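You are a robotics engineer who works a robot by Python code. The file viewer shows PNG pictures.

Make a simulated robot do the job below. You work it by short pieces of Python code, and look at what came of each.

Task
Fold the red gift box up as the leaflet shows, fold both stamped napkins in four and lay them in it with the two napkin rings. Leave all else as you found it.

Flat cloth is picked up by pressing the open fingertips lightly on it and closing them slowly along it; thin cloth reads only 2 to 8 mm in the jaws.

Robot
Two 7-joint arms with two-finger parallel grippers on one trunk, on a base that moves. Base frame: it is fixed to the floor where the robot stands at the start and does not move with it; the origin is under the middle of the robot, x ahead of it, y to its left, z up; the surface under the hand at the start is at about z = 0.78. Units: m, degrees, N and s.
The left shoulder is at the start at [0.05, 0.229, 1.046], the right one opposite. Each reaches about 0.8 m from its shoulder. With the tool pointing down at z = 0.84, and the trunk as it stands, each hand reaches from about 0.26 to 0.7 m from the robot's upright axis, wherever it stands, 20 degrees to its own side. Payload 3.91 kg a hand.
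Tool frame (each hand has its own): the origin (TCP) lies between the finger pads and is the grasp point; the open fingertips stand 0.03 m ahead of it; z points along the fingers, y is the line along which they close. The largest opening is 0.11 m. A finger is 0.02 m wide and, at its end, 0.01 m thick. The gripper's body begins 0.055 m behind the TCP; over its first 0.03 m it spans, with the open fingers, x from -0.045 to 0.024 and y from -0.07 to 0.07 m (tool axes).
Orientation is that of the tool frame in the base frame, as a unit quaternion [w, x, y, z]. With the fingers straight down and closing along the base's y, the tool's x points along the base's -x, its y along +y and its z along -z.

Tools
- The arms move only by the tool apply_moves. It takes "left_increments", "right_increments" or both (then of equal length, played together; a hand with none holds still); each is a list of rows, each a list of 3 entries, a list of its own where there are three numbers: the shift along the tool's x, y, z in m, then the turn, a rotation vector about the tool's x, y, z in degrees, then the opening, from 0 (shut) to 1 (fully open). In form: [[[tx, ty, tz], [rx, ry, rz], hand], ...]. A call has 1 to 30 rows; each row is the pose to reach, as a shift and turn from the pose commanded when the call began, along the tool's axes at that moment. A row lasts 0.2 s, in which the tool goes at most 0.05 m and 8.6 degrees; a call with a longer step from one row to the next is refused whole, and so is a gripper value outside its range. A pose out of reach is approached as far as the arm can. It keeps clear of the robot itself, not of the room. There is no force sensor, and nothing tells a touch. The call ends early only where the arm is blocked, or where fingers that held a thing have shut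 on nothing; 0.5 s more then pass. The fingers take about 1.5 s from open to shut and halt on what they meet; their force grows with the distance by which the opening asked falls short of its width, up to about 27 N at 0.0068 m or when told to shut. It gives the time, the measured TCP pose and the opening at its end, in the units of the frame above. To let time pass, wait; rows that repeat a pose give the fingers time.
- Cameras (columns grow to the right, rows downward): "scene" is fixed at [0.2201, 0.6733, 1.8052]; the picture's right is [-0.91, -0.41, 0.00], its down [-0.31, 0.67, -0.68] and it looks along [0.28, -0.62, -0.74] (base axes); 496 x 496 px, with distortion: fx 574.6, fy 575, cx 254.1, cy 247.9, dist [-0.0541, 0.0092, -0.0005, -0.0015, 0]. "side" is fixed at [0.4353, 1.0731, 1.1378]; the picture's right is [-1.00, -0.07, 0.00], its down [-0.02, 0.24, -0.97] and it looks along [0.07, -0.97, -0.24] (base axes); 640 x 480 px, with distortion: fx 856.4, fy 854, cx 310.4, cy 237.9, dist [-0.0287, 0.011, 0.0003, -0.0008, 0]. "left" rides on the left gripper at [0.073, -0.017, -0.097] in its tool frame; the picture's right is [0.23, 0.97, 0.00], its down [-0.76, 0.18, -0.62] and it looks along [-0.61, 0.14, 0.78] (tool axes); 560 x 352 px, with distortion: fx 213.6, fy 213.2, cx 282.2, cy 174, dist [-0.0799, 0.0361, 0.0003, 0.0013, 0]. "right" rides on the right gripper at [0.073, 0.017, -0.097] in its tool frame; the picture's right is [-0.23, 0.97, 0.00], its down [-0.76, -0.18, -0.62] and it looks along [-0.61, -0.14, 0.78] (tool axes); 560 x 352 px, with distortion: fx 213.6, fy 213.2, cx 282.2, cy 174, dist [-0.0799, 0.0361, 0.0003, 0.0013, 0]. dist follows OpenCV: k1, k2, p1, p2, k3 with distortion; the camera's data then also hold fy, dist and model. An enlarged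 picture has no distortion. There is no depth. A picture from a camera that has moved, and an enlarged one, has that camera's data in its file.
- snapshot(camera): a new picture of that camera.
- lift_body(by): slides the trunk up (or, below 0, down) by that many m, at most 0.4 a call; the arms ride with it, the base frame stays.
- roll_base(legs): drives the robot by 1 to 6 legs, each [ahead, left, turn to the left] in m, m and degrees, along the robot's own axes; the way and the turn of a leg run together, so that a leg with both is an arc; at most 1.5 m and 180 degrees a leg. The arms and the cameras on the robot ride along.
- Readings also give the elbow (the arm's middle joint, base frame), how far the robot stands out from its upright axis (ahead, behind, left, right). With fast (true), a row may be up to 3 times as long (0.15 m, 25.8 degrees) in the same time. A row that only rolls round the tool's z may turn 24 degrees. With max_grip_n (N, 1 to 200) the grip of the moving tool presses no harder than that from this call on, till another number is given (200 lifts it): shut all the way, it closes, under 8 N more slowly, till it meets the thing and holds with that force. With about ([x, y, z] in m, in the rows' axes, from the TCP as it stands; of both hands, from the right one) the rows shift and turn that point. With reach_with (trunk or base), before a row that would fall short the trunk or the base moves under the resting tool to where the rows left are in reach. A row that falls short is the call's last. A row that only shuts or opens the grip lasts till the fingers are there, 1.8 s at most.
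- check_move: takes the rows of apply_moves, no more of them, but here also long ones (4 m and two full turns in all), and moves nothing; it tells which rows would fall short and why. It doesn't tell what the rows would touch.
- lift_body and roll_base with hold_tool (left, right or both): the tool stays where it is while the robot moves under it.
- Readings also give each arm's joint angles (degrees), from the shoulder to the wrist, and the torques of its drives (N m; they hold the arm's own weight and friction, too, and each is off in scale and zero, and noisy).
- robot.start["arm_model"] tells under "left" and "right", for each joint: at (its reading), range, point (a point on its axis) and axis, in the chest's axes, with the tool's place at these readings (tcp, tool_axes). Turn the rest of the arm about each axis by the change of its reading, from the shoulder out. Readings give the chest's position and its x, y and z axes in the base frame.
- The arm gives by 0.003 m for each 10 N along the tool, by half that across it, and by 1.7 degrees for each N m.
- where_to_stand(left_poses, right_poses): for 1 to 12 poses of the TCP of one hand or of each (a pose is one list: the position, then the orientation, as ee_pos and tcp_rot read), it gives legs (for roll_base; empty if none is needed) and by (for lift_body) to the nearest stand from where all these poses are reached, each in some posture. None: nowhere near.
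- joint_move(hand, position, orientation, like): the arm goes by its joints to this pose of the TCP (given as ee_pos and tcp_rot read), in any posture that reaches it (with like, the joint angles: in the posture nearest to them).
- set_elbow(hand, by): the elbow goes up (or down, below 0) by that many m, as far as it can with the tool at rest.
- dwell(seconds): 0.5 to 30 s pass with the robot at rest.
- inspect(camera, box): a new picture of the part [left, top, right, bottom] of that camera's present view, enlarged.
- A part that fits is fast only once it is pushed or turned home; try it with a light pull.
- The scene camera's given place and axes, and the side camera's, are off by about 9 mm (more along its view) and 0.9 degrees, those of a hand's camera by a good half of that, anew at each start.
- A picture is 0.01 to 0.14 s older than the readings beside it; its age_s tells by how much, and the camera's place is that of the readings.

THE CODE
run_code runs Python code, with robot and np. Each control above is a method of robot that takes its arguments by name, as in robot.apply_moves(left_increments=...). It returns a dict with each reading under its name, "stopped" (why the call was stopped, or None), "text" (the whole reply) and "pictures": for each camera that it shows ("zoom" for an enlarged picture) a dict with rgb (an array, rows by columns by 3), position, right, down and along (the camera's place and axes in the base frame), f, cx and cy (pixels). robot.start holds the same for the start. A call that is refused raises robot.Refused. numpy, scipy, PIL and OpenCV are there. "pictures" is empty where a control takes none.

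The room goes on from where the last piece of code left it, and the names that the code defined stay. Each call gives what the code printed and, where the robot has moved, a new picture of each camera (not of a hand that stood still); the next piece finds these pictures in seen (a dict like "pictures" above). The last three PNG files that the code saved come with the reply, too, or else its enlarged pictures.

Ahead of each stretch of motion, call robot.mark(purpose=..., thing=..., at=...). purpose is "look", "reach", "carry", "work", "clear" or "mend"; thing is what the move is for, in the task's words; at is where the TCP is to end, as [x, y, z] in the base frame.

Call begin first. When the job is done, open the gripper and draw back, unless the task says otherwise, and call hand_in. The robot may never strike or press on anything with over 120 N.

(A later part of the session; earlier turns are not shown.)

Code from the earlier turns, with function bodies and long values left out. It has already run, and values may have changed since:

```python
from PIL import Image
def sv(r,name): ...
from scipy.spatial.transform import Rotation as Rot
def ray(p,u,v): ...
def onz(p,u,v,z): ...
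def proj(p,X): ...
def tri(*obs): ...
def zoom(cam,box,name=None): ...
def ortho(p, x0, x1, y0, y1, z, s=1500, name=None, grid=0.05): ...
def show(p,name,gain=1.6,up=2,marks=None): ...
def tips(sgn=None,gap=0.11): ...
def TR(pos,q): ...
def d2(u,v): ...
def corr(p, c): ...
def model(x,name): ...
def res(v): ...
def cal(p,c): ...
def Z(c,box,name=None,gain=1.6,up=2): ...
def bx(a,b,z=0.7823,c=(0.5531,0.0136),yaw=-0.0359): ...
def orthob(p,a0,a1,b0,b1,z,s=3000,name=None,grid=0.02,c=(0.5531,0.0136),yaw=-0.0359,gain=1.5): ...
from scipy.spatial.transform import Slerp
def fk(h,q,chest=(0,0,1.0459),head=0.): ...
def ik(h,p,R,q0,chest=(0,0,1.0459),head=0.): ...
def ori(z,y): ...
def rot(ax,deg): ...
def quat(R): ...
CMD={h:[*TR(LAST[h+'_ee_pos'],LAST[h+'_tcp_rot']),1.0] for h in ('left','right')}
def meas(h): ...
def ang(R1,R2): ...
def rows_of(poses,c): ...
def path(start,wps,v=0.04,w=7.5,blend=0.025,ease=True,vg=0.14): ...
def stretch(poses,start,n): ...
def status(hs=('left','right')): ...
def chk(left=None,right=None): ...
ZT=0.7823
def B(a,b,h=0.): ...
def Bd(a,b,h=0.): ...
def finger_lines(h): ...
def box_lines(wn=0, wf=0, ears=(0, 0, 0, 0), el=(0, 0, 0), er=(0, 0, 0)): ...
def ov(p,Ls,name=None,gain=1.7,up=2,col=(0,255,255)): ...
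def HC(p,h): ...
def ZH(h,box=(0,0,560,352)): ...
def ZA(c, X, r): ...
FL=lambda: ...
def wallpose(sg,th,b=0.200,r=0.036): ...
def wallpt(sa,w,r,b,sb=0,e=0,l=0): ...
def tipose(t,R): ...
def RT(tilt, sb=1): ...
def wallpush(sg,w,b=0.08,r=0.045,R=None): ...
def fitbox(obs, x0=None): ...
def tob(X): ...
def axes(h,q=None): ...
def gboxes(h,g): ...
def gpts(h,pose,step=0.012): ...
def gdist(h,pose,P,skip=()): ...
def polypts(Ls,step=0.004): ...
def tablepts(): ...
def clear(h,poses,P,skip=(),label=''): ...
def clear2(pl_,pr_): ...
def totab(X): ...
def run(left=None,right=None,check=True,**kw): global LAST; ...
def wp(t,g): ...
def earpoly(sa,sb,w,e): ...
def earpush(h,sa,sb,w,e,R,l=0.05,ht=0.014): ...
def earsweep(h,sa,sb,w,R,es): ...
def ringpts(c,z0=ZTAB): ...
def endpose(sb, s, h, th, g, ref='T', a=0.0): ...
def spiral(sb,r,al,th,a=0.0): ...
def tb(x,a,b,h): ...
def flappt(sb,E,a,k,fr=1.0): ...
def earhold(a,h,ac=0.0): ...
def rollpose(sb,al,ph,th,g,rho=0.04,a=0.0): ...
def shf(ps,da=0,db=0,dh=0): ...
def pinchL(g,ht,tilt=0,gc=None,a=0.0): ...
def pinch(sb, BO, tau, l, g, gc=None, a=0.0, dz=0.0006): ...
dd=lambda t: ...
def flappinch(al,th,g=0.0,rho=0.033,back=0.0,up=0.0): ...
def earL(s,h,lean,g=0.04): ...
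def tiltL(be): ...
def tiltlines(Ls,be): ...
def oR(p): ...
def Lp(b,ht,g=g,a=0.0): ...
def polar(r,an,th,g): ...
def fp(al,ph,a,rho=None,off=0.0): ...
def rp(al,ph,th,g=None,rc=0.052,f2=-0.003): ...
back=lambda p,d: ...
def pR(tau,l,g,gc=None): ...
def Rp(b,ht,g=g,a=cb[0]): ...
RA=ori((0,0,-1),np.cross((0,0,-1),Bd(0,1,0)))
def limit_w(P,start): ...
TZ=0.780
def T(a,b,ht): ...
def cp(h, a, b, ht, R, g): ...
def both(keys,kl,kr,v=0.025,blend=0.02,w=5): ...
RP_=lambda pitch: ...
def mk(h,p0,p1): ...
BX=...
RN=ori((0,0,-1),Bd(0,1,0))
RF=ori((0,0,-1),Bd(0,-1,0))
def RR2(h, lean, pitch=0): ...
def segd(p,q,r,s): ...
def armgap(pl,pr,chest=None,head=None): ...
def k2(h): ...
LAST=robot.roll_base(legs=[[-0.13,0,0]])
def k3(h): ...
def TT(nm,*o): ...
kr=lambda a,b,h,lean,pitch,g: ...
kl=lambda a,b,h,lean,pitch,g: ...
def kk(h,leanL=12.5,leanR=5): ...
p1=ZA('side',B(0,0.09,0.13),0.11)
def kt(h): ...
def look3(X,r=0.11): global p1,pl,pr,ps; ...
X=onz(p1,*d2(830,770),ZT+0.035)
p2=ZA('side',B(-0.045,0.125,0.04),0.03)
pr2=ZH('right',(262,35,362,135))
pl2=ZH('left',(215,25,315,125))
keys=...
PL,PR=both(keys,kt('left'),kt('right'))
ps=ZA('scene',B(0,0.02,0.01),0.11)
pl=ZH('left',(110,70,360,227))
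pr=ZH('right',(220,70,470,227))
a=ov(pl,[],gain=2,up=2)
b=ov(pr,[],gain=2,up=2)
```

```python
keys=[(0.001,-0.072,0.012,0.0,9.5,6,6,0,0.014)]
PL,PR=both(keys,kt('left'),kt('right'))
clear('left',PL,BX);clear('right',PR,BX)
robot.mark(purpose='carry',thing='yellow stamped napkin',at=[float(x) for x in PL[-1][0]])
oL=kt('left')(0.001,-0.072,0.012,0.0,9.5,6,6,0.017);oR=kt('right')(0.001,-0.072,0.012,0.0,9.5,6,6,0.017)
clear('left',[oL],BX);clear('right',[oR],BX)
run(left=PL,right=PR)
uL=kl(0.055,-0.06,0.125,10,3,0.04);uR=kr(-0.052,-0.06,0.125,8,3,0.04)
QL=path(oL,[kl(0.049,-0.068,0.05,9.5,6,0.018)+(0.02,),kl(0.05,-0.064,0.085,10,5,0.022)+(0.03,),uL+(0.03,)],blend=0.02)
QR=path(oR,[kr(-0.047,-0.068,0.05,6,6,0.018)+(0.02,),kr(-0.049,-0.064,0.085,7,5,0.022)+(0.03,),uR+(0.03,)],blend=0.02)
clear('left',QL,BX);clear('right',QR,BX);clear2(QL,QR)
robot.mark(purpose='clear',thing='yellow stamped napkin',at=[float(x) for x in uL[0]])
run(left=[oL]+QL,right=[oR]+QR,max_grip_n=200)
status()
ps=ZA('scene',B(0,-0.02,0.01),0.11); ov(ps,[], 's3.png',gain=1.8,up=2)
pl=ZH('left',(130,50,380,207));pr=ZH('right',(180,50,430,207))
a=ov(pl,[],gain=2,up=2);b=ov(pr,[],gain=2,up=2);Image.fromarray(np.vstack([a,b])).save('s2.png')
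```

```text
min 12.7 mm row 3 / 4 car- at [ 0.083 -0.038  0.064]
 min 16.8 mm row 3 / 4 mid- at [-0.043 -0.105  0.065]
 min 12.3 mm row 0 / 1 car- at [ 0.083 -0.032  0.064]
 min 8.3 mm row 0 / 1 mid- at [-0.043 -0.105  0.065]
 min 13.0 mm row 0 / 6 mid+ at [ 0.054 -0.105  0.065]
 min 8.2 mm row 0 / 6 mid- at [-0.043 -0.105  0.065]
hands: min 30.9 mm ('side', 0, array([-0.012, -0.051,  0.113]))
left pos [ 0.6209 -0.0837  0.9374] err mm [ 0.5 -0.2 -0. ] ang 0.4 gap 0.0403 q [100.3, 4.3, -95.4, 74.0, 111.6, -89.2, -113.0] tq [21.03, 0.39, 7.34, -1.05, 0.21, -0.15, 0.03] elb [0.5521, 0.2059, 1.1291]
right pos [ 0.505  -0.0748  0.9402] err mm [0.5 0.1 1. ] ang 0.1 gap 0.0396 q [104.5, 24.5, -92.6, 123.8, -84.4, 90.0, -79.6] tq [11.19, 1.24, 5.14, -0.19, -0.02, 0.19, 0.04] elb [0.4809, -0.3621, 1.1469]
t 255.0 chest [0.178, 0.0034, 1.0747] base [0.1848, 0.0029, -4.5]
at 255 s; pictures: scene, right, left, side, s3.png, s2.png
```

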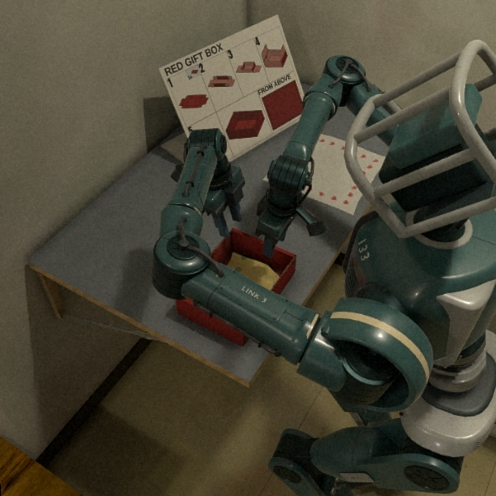

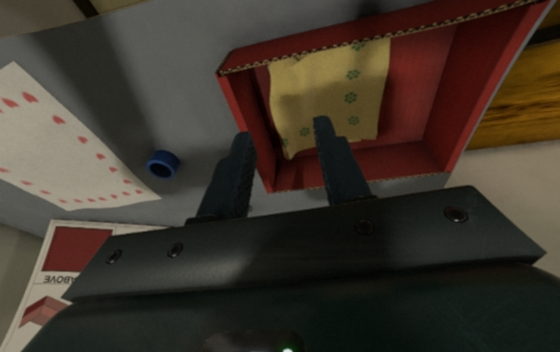

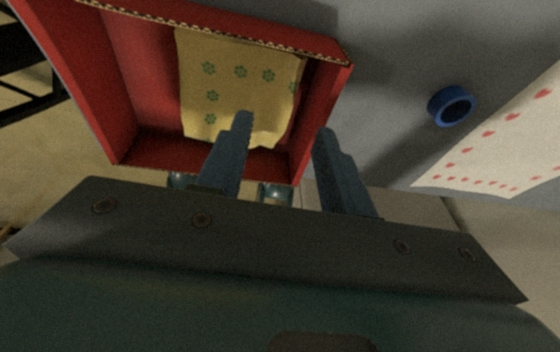

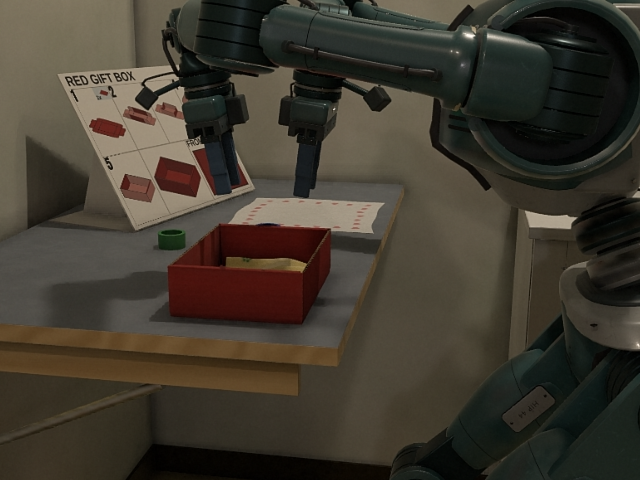

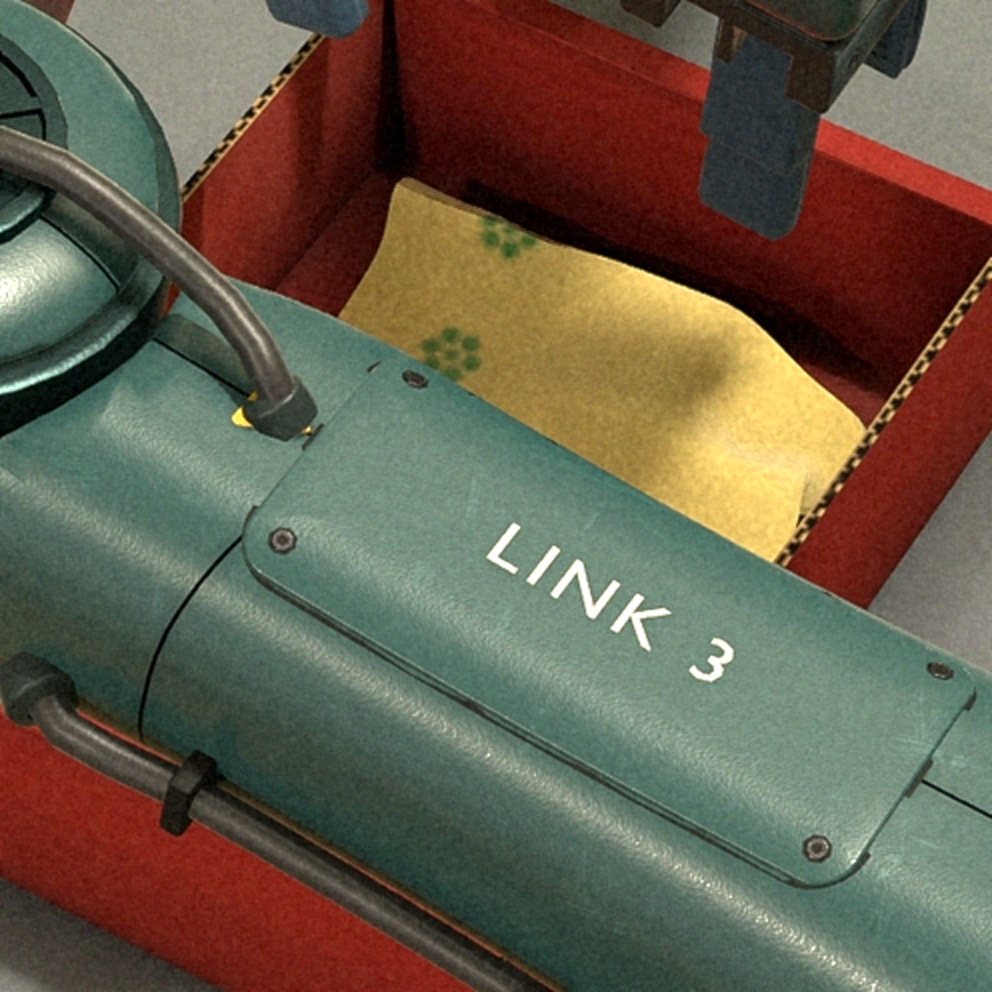

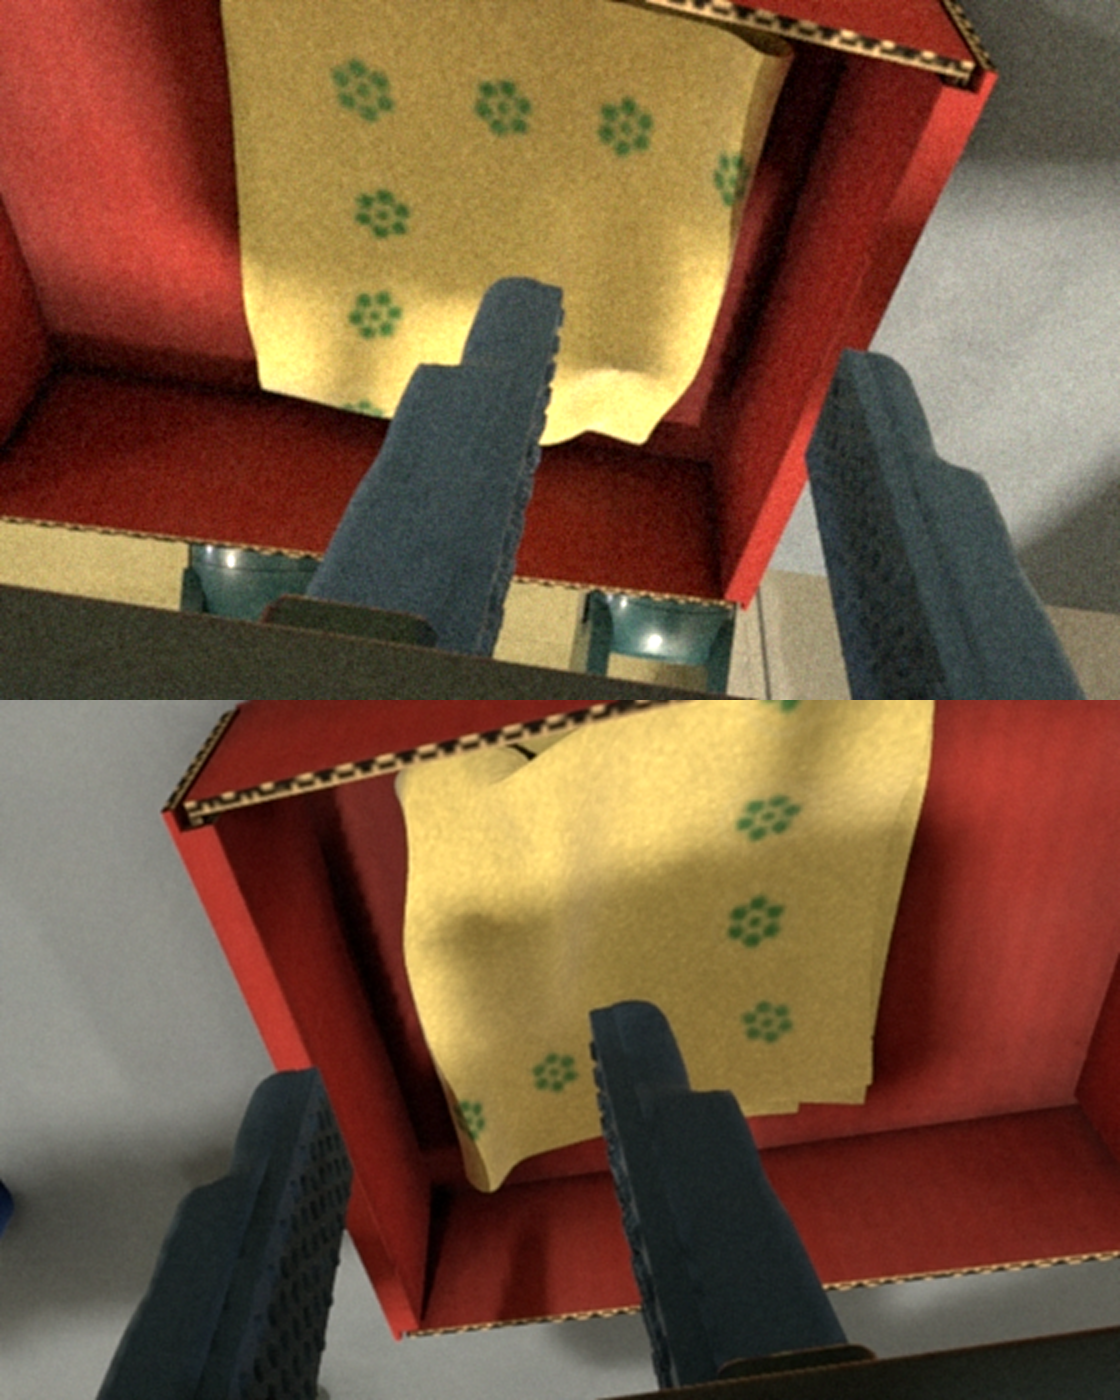

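```python
TT('F',(ps,405,183),(pr,490,490),(pl,785,48))
TT('fold flower',(ps,508,237),(pr,470,418),(pl,732,180))
TT('fl corner',(pr,767,322),(pl,362,91))
TT('fl 2',(pr,756,221),(pl,382,214))
TT('fl 3',(pr,768,117),(pl,375,315))
TT('fl 4',(pr,555,372),(pl,625,127),(ps,452,353))
for nm,p,(u,v),h in(('far corner top',pr,(865,403),0.003),('far corner bottom',pr,(798,412),0.001),('near corner',pl,(261,388),0.005),('C',pl,(645,443),0.015)): print(nm,tob(onz(p,*d2(u,v),ZT+h)).round(3))
pr3=ZH('right',(250,25,410,125));ov(pr3,[],'s1.png',gain=1.6,up=2)
p1=ZA('side',B(0,-0.05,0.04),0.07);ov(p1,[],'s2.png',gain=2,up=2)
p=cal(robot.snapshot(camera='scene')['pictures']['scene'],'scene'); ov(p,[],'s3.png',gain=1.5,up=2)
print(RA,RN,RF)
print({k:v for k,v in LAST.items() if k not in('pictures','text')})
```

```text
F [ 0.0663 -0.0811  0.0205] [3.  2.  1.5]
fold flower [ 0.0356 -0.0791  0.0211] [1.8 1.6 1.9]
fl corner [0.0316 0.0115 0.0056] [1.4 1.4]
fl 2 [-0.0007  0.0079  0.0046] [1.3 1.3]
fl 3 [-0.0303  0.0095  0.0095] [1.4 1.4]
fl 4 [ 0.0354 -0.0526  0.006 ] [1.2 2.5 2.2]
far corner top [0.07  0.042 0.003]
far corner bottom [0.071 0.022 0.001]
near corner [-0.07   0.048  0.005]
C [-0.058 -0.074  0.015]
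[[ 0.1132  0.9936  0.    ]
 [ 0.9936 -0.1132  0.    ]
 [ 0.      0.     -1.    ]] [[-0.9936  0.1132  0.    ]
 [ 0.1132  0.9936  0.    ]
 [ 0.      0.     -1.    ]] [[ 0.9936 -0.1132  0.    ]
 [-0.1132 -0.9936  0.    ]
 [ 0.      0.     -1.    ]]
{'stopped': None, 't': 255.0, 'left_ee_pos': [0.6209, -0.0837, 0.9374], 'left_tcp_rot': [0.024, 0.994, -0.057, -0.088], 'left_finger_gap': 0.0403, 'left_joint angles': [100.3, 4.3, -95.4, 74.0, 111.6, -89.2, -113.0], 'left_joint torques': [21.03, 0.39, 7.34, -1.05, 0.21, -0.15, 0.03], 'left_elbow': [0.5521, 0.2059, 1.1291], 'right_ee_pos': [0.505, -0.0748, 0.9402], 'right_tcp_rot': [0.067, 0.055, 0.996, -0.03], 'right_finger_gap': 0.0396, 'right_joint angles': [104.5, 24.5, -92.6, 123.8, -84.4, 90.0, -79.6], 'right_joint torques': [11.19, 1.24, 5.14, -0.19, -0.02, 0.19, 0.04], 'right_elbow': [0.4809, -0.3621, 1.1469], "left joints allow a turn about the tool's z of": [60.0, -310.0], "right joints allow a turn about the tool's z of": [250.0, -90.0], 'trunk travel left (down, up)': [-0.295, 0.208], 'robot x, y, heading': [0.1848, 0.0029, -4.5], 'stands out': [0.57, 0.3, 0.3, 0.39], 'chest position': [0.178, 0.0034, 1.0747], 'chest axes': [[0.9967, -0.0816, 0.0], [0.0816, 0.9967, 0.0001], [0.0, -0.0001, 1.0]]}
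at 255 s; pictures: s1.png, s2.png, s3.png
```

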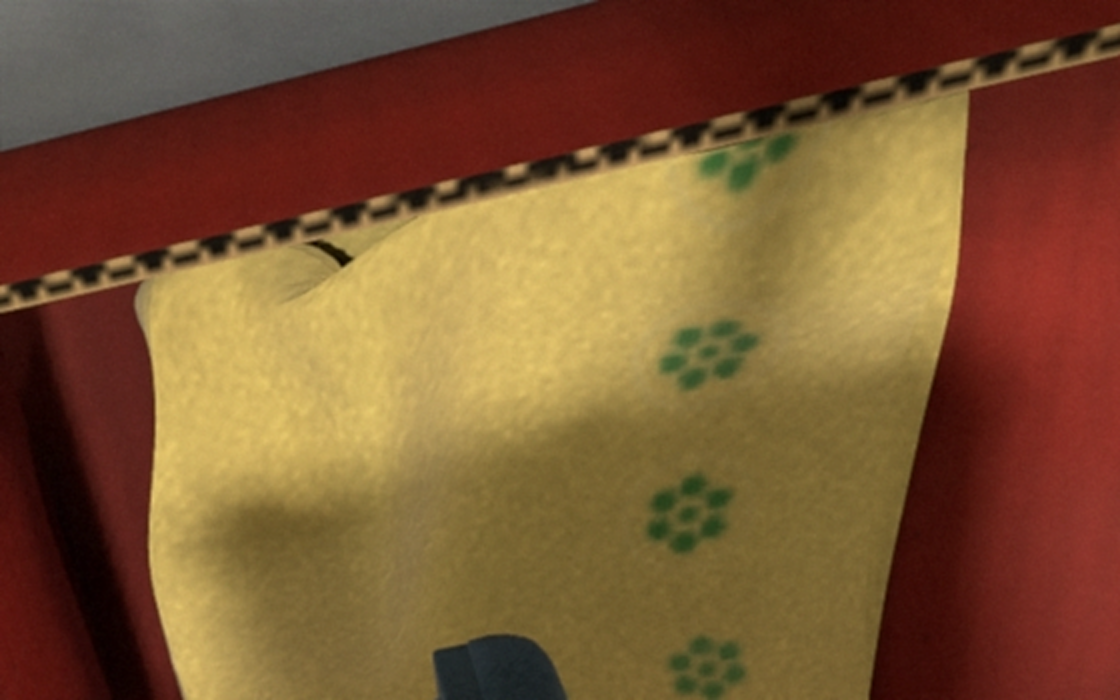

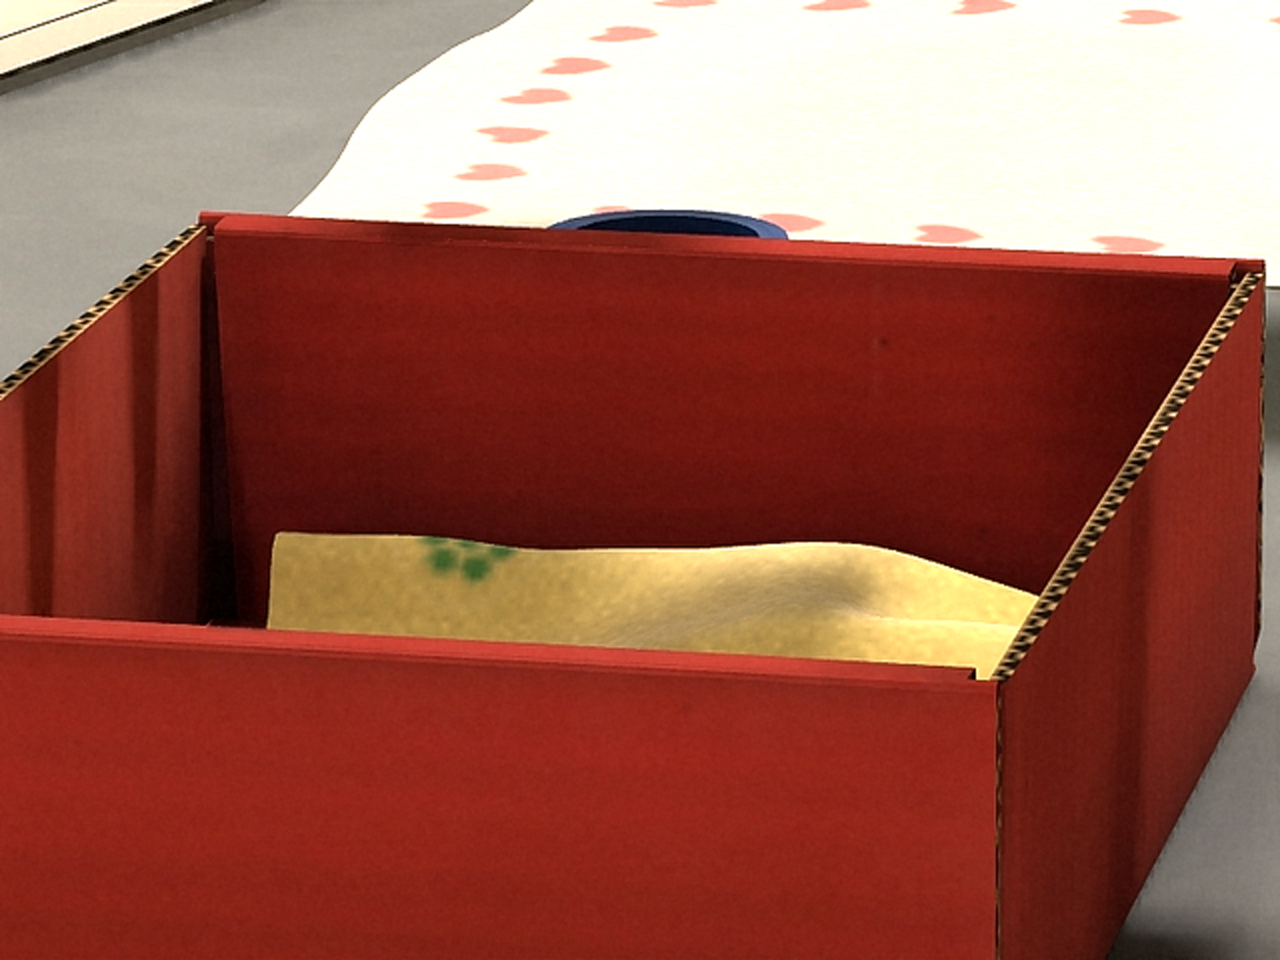

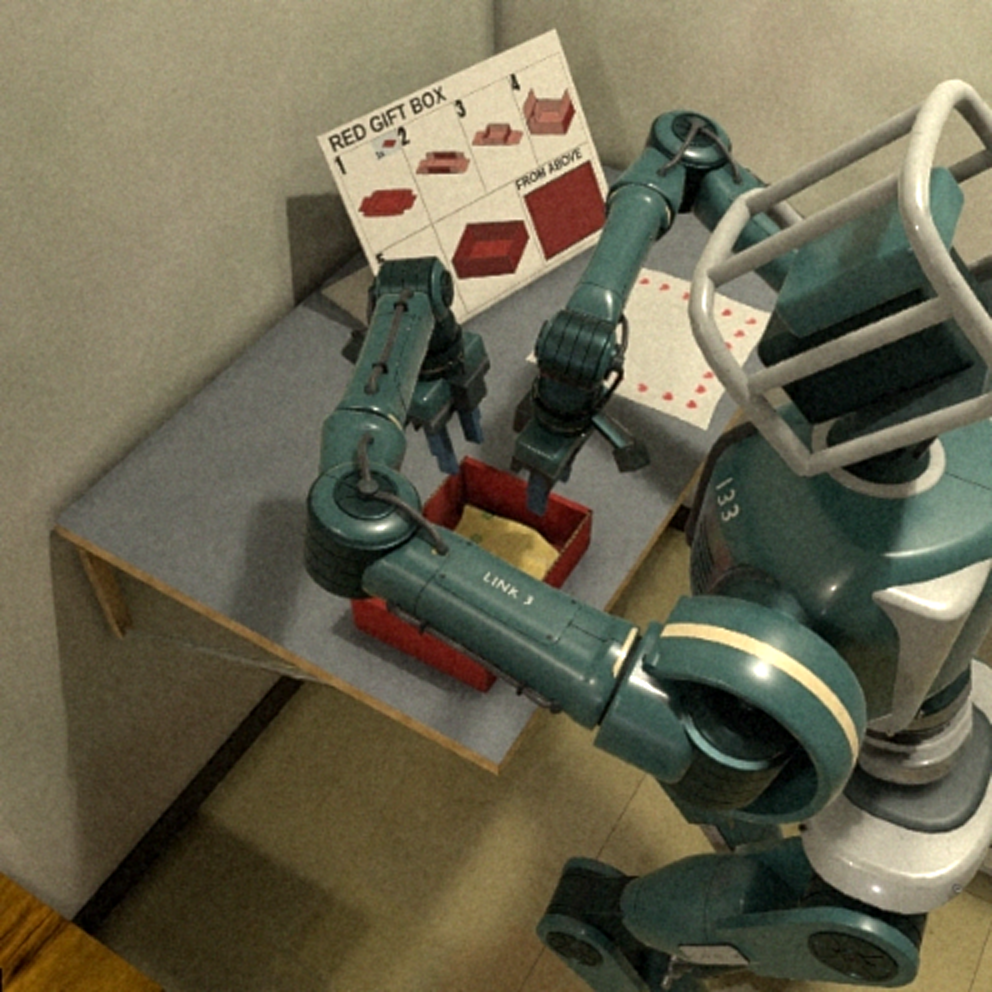

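```python
WC=np.array([[0.4068,-0.3624],[0.668,-0.392],[0.6407,-0.6493],[0.382,-0.62]])
print([tob(np.r_[c,TZ]).round(4)[:2] for c in WC], tob([0.537,-0.379,TZ]),tob([0.511,-0.641,TZ]))
def RAl(lean,pitch=0): return rot(Bd(1,0,0),-lean)@RP_(pitch)   # lean>0: body toward +b
print(RAl(20)[:,2])
for bx_,by_,hd in((0.19,0.02,-28),(0.25,0.0,-30),(0.26,-0.005,-33),(0.27,0,-38)):
  c,s=np.cos(np.radians(hd)),np.sin(np.radians(hd));d=np.array([0.15-bx_,-0.35-by_]);print('--',bx_,by_,hd,'cab',np.round([c*d[0]+s*d[1],-s*d[0]+c*d[1]],3))
  for ll in (0,10):
    for ht in (0.0,0.2):
      pl_=cp('left',0.0105,-0.376,ht,RAl(ll),0.04);pr_=cp('right',0.0125,-0.605,ht,RAl(0),0.04)
      o=[]
      for h,p,q0 in(('left',pl_,[90,0,-95,60,100,-85,-40]),('right',pr_,[90,20,-95,80,-90,85,20])):
          q,e1,e2=ik(h,p[0],p[1],np.array(q0,float),np.array([bx_-0.007,by_,1.074]),hd);o.append((q.round(0),round(e1,1)))
      print(ll,ht,o)
pl=ZH('left');ov(pl,[],'s1.png',gain=2,up=2)
p1=Z('side',(400,160,640,480));ov(p1,[],'s2.png',gain=2,up=2)
```

```text
[array([-0.1206, -0.3574]), array([ 0.1423, -0.3573]), array([ 0.1443, -0.616 ]), array([-0.116 , -0.6162])] [ 0.0107 -0.3592 -0.0023] [ 0.0145 -0.6224 -0.0023]
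[-0.0387 -0.3398 -0.9397]
-- 0.19 0.02 -28 cab [ 0.138 -0.345]
0 0.0 [(array([ 81., -20., -90.,  44.,  81., -82.,  -5.]), np.float64(36.4)), (array([  84.,   41.,  -94.,   45.,  -88.,   81., -107.]), np.float64(0.0))]
0 0.2 [(array([106., -20., -90.,  42., 104., -92.,  -6.]), np.float64(40.5)), (array([ 104.,   38.,  -92.,   39.,  -88.,  103., -110.]), np.float64(0.0))]
10 0.0 [(array([ 80., -20., -90.,  42.,  82., -74.,  -6.]), np.float64(9.8)), (array([  84.,   41.,  -94.,   45.,  -88.,   81., -107.]), np.float64(0.0))]
10 0.2 [(array([106., -20., -90.,  41., 105., -86.,  -7.]), np.float64(13.5)), (array([ 104.,   38.,  -92.,   39.,  -88.,  103., -110.]), np.float64(0.0))]
-- 0.25 0.0 -30 cab [ 0.088 -0.353]
0 0.0 [(array([ 80., -20., -90.,  52.,  80., -85.,   5.]), np.float64(15.8)), (array([ 85.,  52., -96.,  67., -89.,  80., -99.]), np.float64(0.0))]
0 0.2 [(array([108., -20., -90.,  49., 106., -94.,   4.]), np.float64(19.4)), (array([ 104.,   50.,  -90.,   63.,  -87.,  104., -100.]), np.float64(0.0))]
10 0.0 [(array([ 85., -17., -99.,  58.,  89., -71.,   9.]), np.float64(0.0)), (array([ 85.,  52., -96.,  67., -89.,  80., -99.]), np.float64(0.0))]
10 0.2 [(array([107., -17., -88.,  55., 104., -87.,   6.]), np.float64(0.0)), (array([ 104.,   50.,  -90.,   63.,  -87.,  104., -100.]), np.float64(0.0))]
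-- 0.26 -0.005 -33 cab [ 0.096 -0.349]
0 0.0 [(array([ 80., -20., -90.,  50.,  80., -86.,   7.]), np.float64(0.5)), (array([ 85.,  49., -96.,  67., -89.,  80., -99.]), np.float64(0.0))]
0 0.2 [(array([108., -20., -90.,  48., 106., -96.,   5.]), np.float64(4.4)), (array([ 104.,   47.,  -89.,   63.,  -86.,  104., -100.]), np.float64(0.0))]
10 0.0 [(array([ 85., -12., -99.,  66.,  87., -71.,  15.]), np.float64(0.0)), (array([ 85.,  49., -96.,  67., -89.,  80., -99.]), np.float64(0.0))]
10 0.2 [(array([107., -12., -89.,  62., 104., -86.,  12.]), np.float64(0.0)), (array([ 104.,   47.,  -89.,   63.,  -86.,  104., -100.]), np.float64(0.0))]
-- 0.27 0 -38 cab [ 0.121 -0.35 ]
0 0.0 [(array([  87.,  -15., -101.,   57.,   93.,  -80.,   13.]), np.float64(0.0)), (array([  85.,   41.,  -95.,   61.,  -89.,   81., -102.]), np.float64(0.0))]
0 0.2 [(array([108., -15., -91.,  52., 107., -96.,  10.]), np.float64(0.0)), (array([ 103.,   39.,  -90.,   56.,  -86.,  103., -104.]), np.float64(0.0))]
10 0.0 [(array([ 85.,  -6., -99.,  71.,  85., -71.,  20.]), np.float64(0.0)), (array([  85.,   41.,  -95.,   61.,  -89.,   81., -102.]), np.float64(0.0))]
10 0.2 [(array([107.,  -7., -89.,  68., 103., -86.,  17.]), np.float64(0.0)), (array([ 103.,   39.,  -90.,   56.,  -86.,  103., -104.]), np.float64(0.0))]
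at 255 s; pictures: s1.png, s2.png
```

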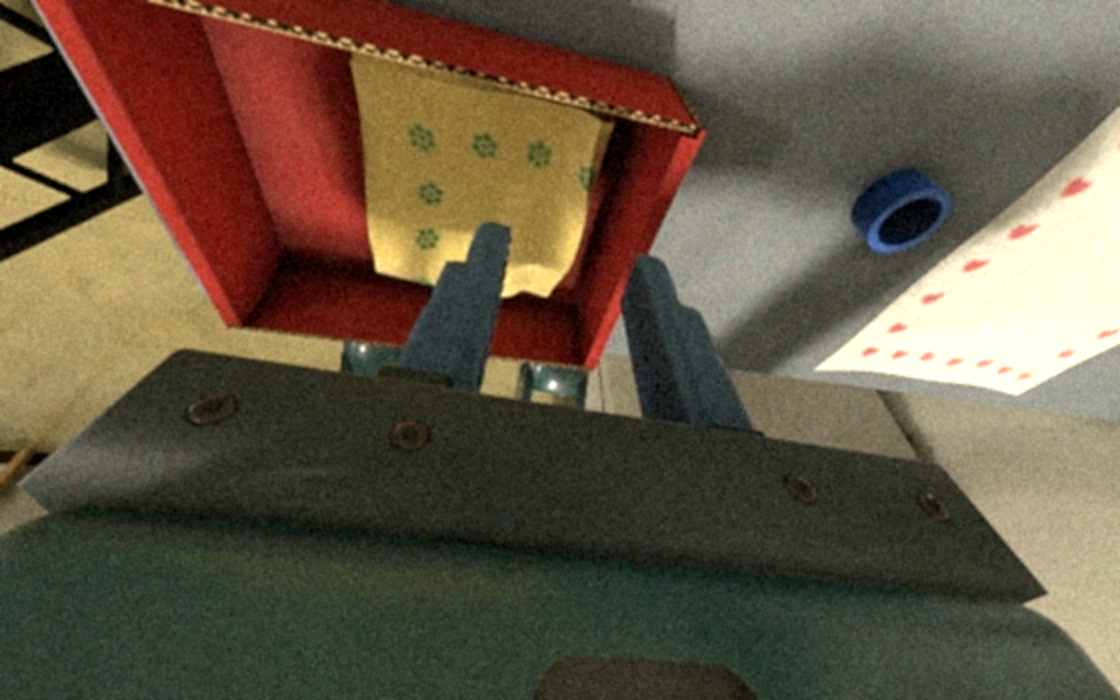

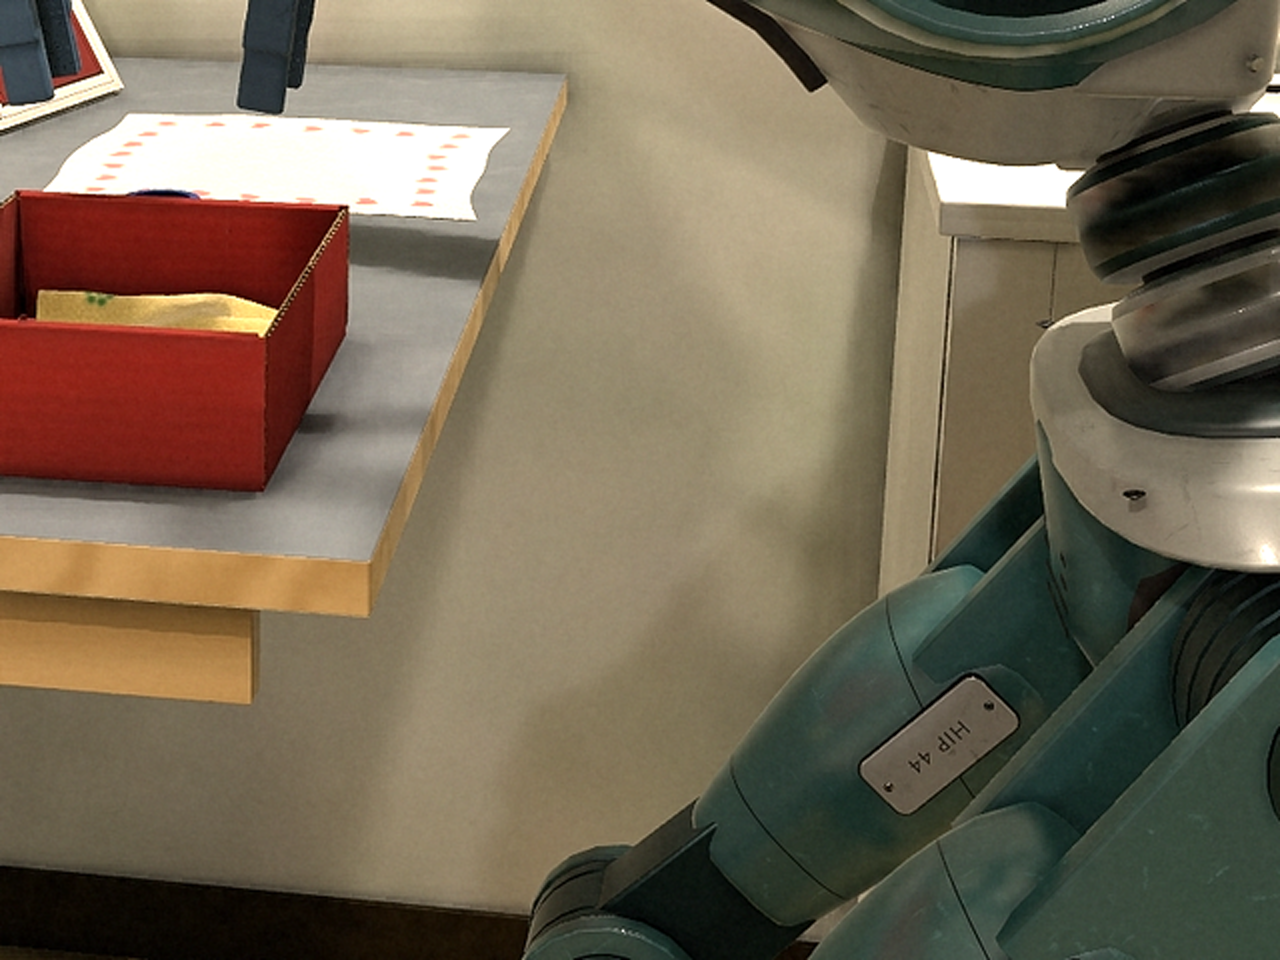

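```python
def leg_to(x,y,hd):
    x0,y0,h0=LAST['robot x, y, heading'];th=np.radians(hd-h0);c,s=np.cos(np.radians(h0)),np.sin(np.radians(h0))
    d=np.array([[c,s],[-s,c]])@[x-x0,y-y0]
    M=np.eye(2) if abs(th)<1e-6 else np.array([[np.sin(th),-(1-np.cos(th))],[1-np.cos(th),np.sin(th)]])/th
    v=np.linalg.solve(M,d);return [float(v[0]),float(v[1]),float(hd-h0)]
lg=leg_to(0.265,0.0,-37);print(lg)
robot.mark(purpose='reach',thing='white stamped napkin',at=[float(x) for x in cp('left',0.0107,-0.376,0,RAl(8),0.04)[0]])
LAST=robot.roll_base(legs=[lg]);print(LAST['stopped'],LAST['text'][:300])
for h in('left','right'): CMD[h]=[*meas(h),CMD[h][2]]
status()
for h in('left','right'): print(h,tob(CMD[h][0]+0.03*CMD[h][1][:,2]).round(3))
```

```text
[0.07705415526416723, 0.026050083497564706, -32.5]
None t: 257.0
left_ee_pos: [0.587, -0.309, 0.9374]
left_tcp_rot: [-0.001, 0.939, -0.331, -0.091]
left_finger_gap: 0.0403
left_joint angles: [100.3, 4.3, -95.4, 74.0, 111.6, -89.2, -113.1]
left_joint torques: [20.75, 0.79, 7.31, -0.62, 0.15, 0.07, 0.1]
left_elbow: [0.6831, -0.027, 1.1292]
right_ee_pos: [0
left pos [ 0.587  -0.309   0.9374] err mm [0. 0. 0.] ang 0.0 gap 0.0403 q [100.3, 4.3, -95.4, 74.0, 111.6, -89.2, -113.1] tq [20.75, 0.79, 7.31, -0.62, 0.15, 0.07, 0.1] elb [0.6831, -0.027, 1.1292]
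right pos [ 0.4935 -0.2398  0.9396] err mm [0. 0. 0.] ang 0.0 gap 0.0396 q [104.5, 24.5, -92.6, 123.8, -84.4, 89.9, -79.6] tq [11.37, 1.22, 4.87, -0.04, -0.08, 0.17, 0.13] elb [0.3201, -0.4701, 1.1459]
t 257.0 chest [0.2584, 0.0004, 1.0748] base [0.2554, 0.0022, -36.8]
left [ 0.047 -0.283  0.126]
right [-0.046 -0.229  0.128]
at 257 s; pictures: scene, right, left, side
```

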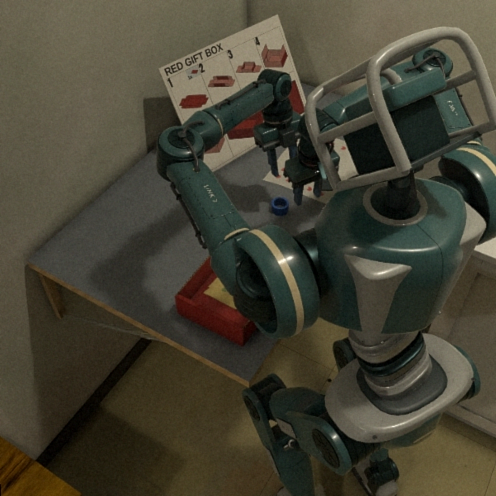

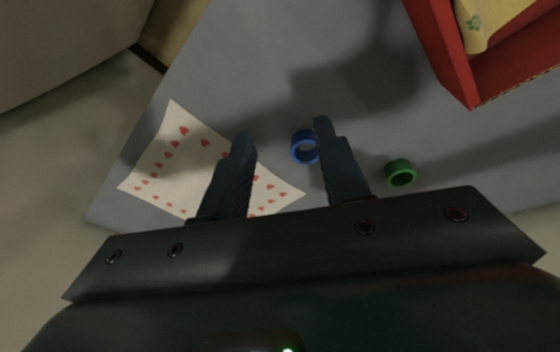

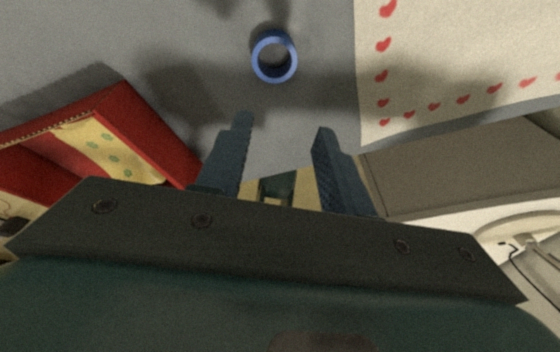

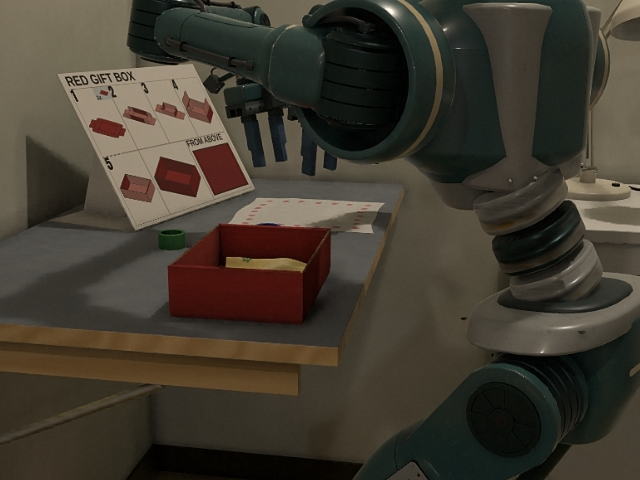

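```python
WO=[np.r_[c,TZ+0.001] for c in WC];WL=[WO+[WO[0]],[T(0.0107,-0.3592,0.001),T(0.0145,-0.6224,0.001)]]
pl=ZH('left',(260,0,560,188));pr=ZH('right',(90,80,340,237))
a=ov(pl,WL,gain=1.5,up=2);b=ov(pr,WL,gain=1.6,up=2);Image.fromarray(np.vstack([a,b])).save('s2.png')
gl=cp('left',0.011,-0.377,0.05,RAl(9),0.04);gr=cp('right',0.0142,-0.605,0.05,RAl(0),0.04)
def sl_(R0,R1,t): return Slerp([0,1],Rot.from_matrix(np.array([R0,R1])))(t).as_matrix()
Rr=CMD['right'][1];Rl=CMD['left'][1]
PR=path(CMD['right'],[(T(-0.085,-0.39,0.15),sl_(Rr,gr[1],0.15),gr[2],0.04),(T(-0.02,-0.56,0.12),sl_(Rr,gr[1],0.8),gr[2],0.04),gr+(0.03,)],blend=0.05,w=8)
PL=path(CMD['left'],[(T(0.05,-0.285,0.155),sl_(Rl,gl[1],0.1),gl[2],0.04),(T(0.03,-0.33,0.14),sl_(Rl,gl[1],0.7),gl[2],0.04),gl+(0.03,)],blend=0.04,w=8)
print(len(PL),len(PR))
n=max(len(PL),len(PR))
PR=PR+[PR[-1]]*0
clear2(PL,PR);r=chk(left=PL,right=PR);armgap(PL[-1],PR[-1])
for i in range(0,n,3): armgap(PL[min(i,len(PL)-1)],PR[min(i,len(PR)-1)])
```

```text
17 13
hands: min 24.1 mm ('side', 2, array([-0.012, -0.299,  0.216]))
17 rows: every row is in reach
left [ 101.  -11. -110.   69.  106.  -65.   16.] err 0.0 0.0 elb [ 0.628 -0.084  1.127]
right [  92.   43.  -98.   62.  -86.   84. -101.] err 0.0 0.0 elb [ 0.235 -0.515  1.079]
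forearm axes gap 0.257
left [ 100.    4.  -96.   74.  112.  -89. -111.] err 0.0 0.0 elb [ 0.683 -0.026  1.129]
right [104.  27. -93. 125. -85.  90. -81.] err 0.0 0.0 elb [ 0.308 -0.478  1.144]
forearm axes gap 0.160
left [101.   5. -97.  77. 113. -84. -87.] err 0.0 0.0 elb [ 0.686 -0.021  1.133]
right [104.  49. -95. 127. -87.  90. -94.] err 0.0 0.0 elb [ 0.199 -0.517  1.124]
forearm axes gap 0.178
left [ 102.    4. -100.   76.  113.  -78.  -63.] err 0.0 0.0 elb [ 0.679 -0.029  1.138]
right [ 101.   57.  -98.  111.  -89.   89. -101.] err 0.0 0.0 elb [ 0.158 -0.522  1.109]
forearm axes gap 0.204
left [ 104.    1. -103.   76.  112.  -72.  -38.] err 0.0 0.0 elb [ 0.668 -0.04   1.143]
right [  97.   52.  -99.   83.  -87.   87. -100.] err 0.0 0.0 elb [ 0.189 -0.521  1.097]
forearm axes gap 0.263
left [ 104.   -3. -107.   75.  110.  -68.  -12.] err 0.0 0.0 elb [ 0.654 -0.056  1.144]
right [  92.   43.  -98.   62.  -86.   84. -101.] err 0.0 0.0 elb [ 0.235 -0.515  1.079]
forearm axes gap 0.289
left [ 102.  -10. -110.   70.  107.  -65.   13.] err 0.0 0.0 elb [ 0.632 -0.081  1.129]
right [  92.   43.  -98.   62.  -86.   84. -101.] err 0.0 0.0 elb [ 0.235 -0.515  1.079]
forearm axes gap 0.260
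at 257 s; pictures: scene, side, s2.png
```

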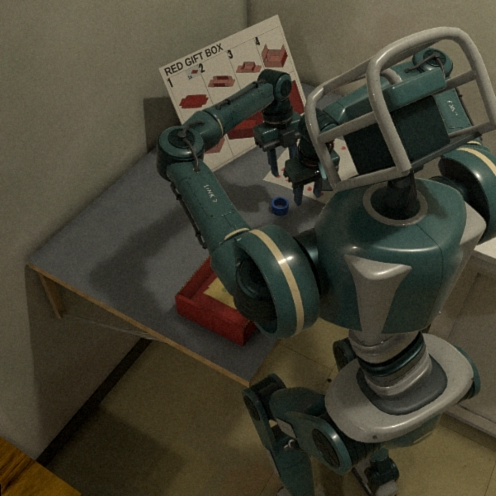

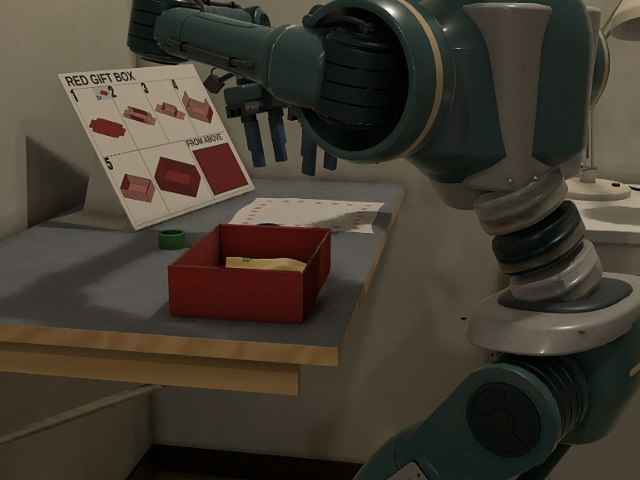

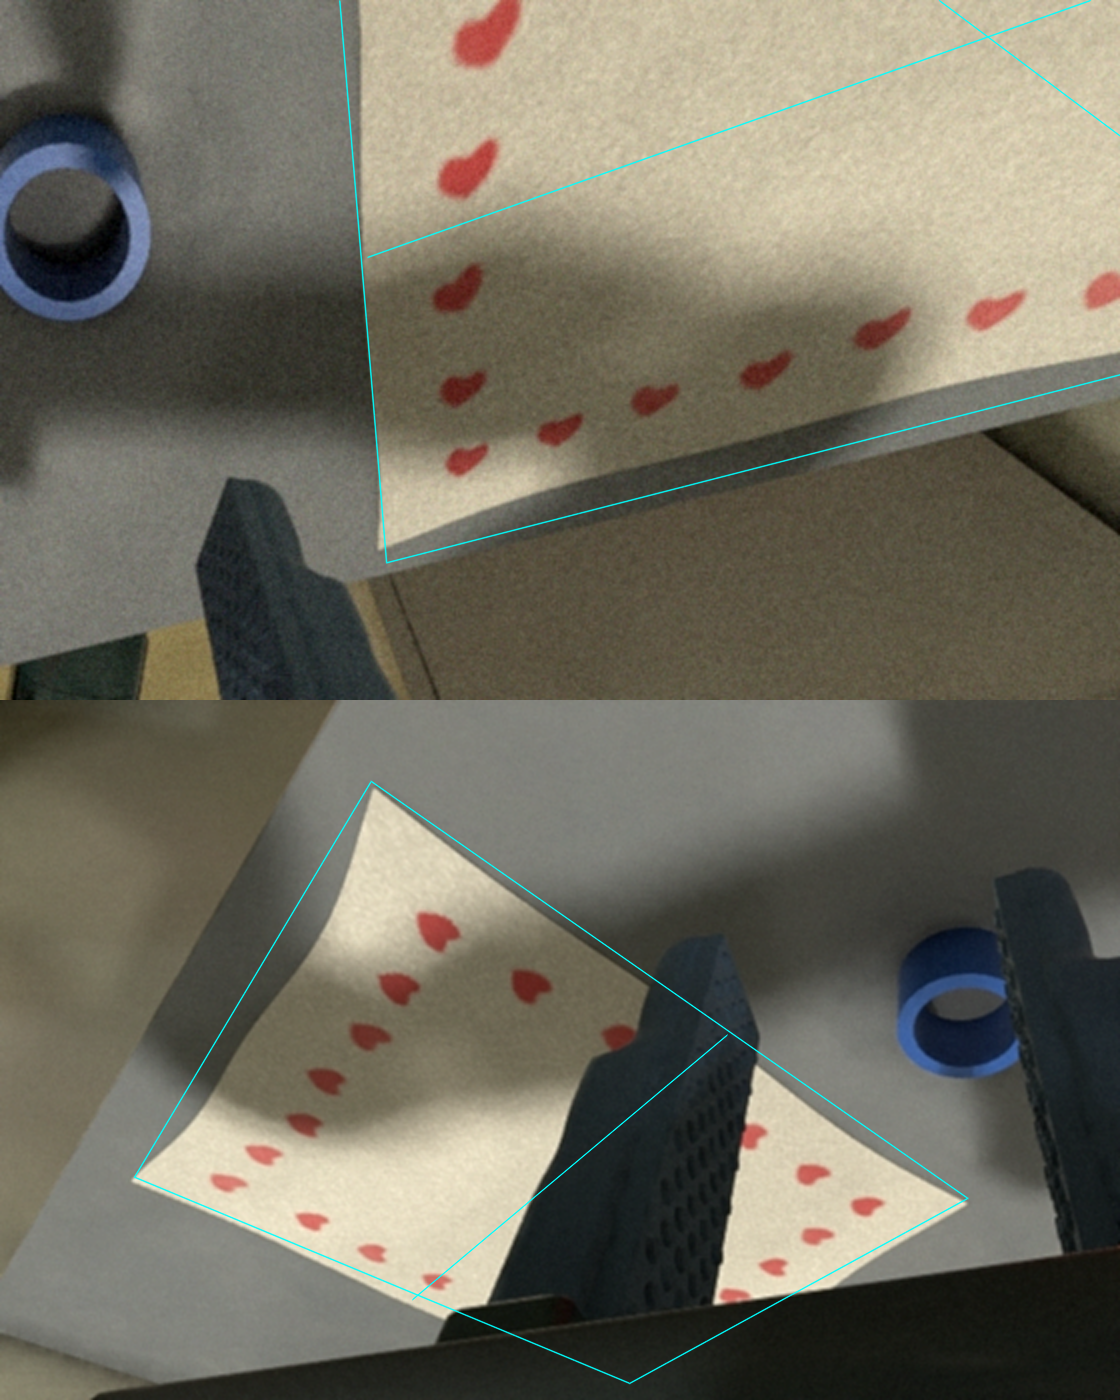

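```python
PR=stretch(PR,CMD['right'],15)
clear2(PL,PR)
robot.mark(purpose='reach',thing='white stamped napkin',at=[float(x) for x in cp('left',0.0107,-0.376,0,RAl(9),0.04)[0]])
run(left=PL,right=PR)
status()
pl=ZH('left');pr=ZH('right')
a=ov(pl,WL+FL(),gain=1.5,up=2);b=ov(pr,WL+FL(),gain=1.6,up=2);Image.fromarray(np.vstack([a,b])).save('s2.png')
p1=ZA('side',T(0.01,-0.49,0.02),0.14);ov(p1,WL+FL(),'s1.png',gain=1.7,up=2)
```

```text
hands: min 24.7 mm ('side', 2, array([-0.009, -0.283,  0.217]))
left pos [ 0.5347 -0.3897  0.8608] err mm [-1.2  0.1  0.6] ang 0.1 gap 0.0403 q [102.4, -10.8, -111.7, 69.4, 108.2, -64.0, 15.9] tq [19.03, 1.19, 6.2, -1.99, -0.07, 0.14, 0.03] elb [0.6261, -0.0851, 1.1309]
right pos [ 0.5123 -0.626   0.8627] err mm [-0.2 -0.1  0.5] ang 0.1 gap 0.0396 q [91.9, 43.1, -98.2, 62.3, -85.6, 84.5, -101.5] tq [14.92, 0.95, 5.06, 0.65, 0.04, 0.04, 0.11] elb [0.2339, -0.5149, 1.0789]
t 261.5 chest [0.2583, 0.0004, 1.0737] base [0.2556, 0.0022, -36.8]
at 262 s; pictures: scene, right, left, side, s2.png, s1.png
```

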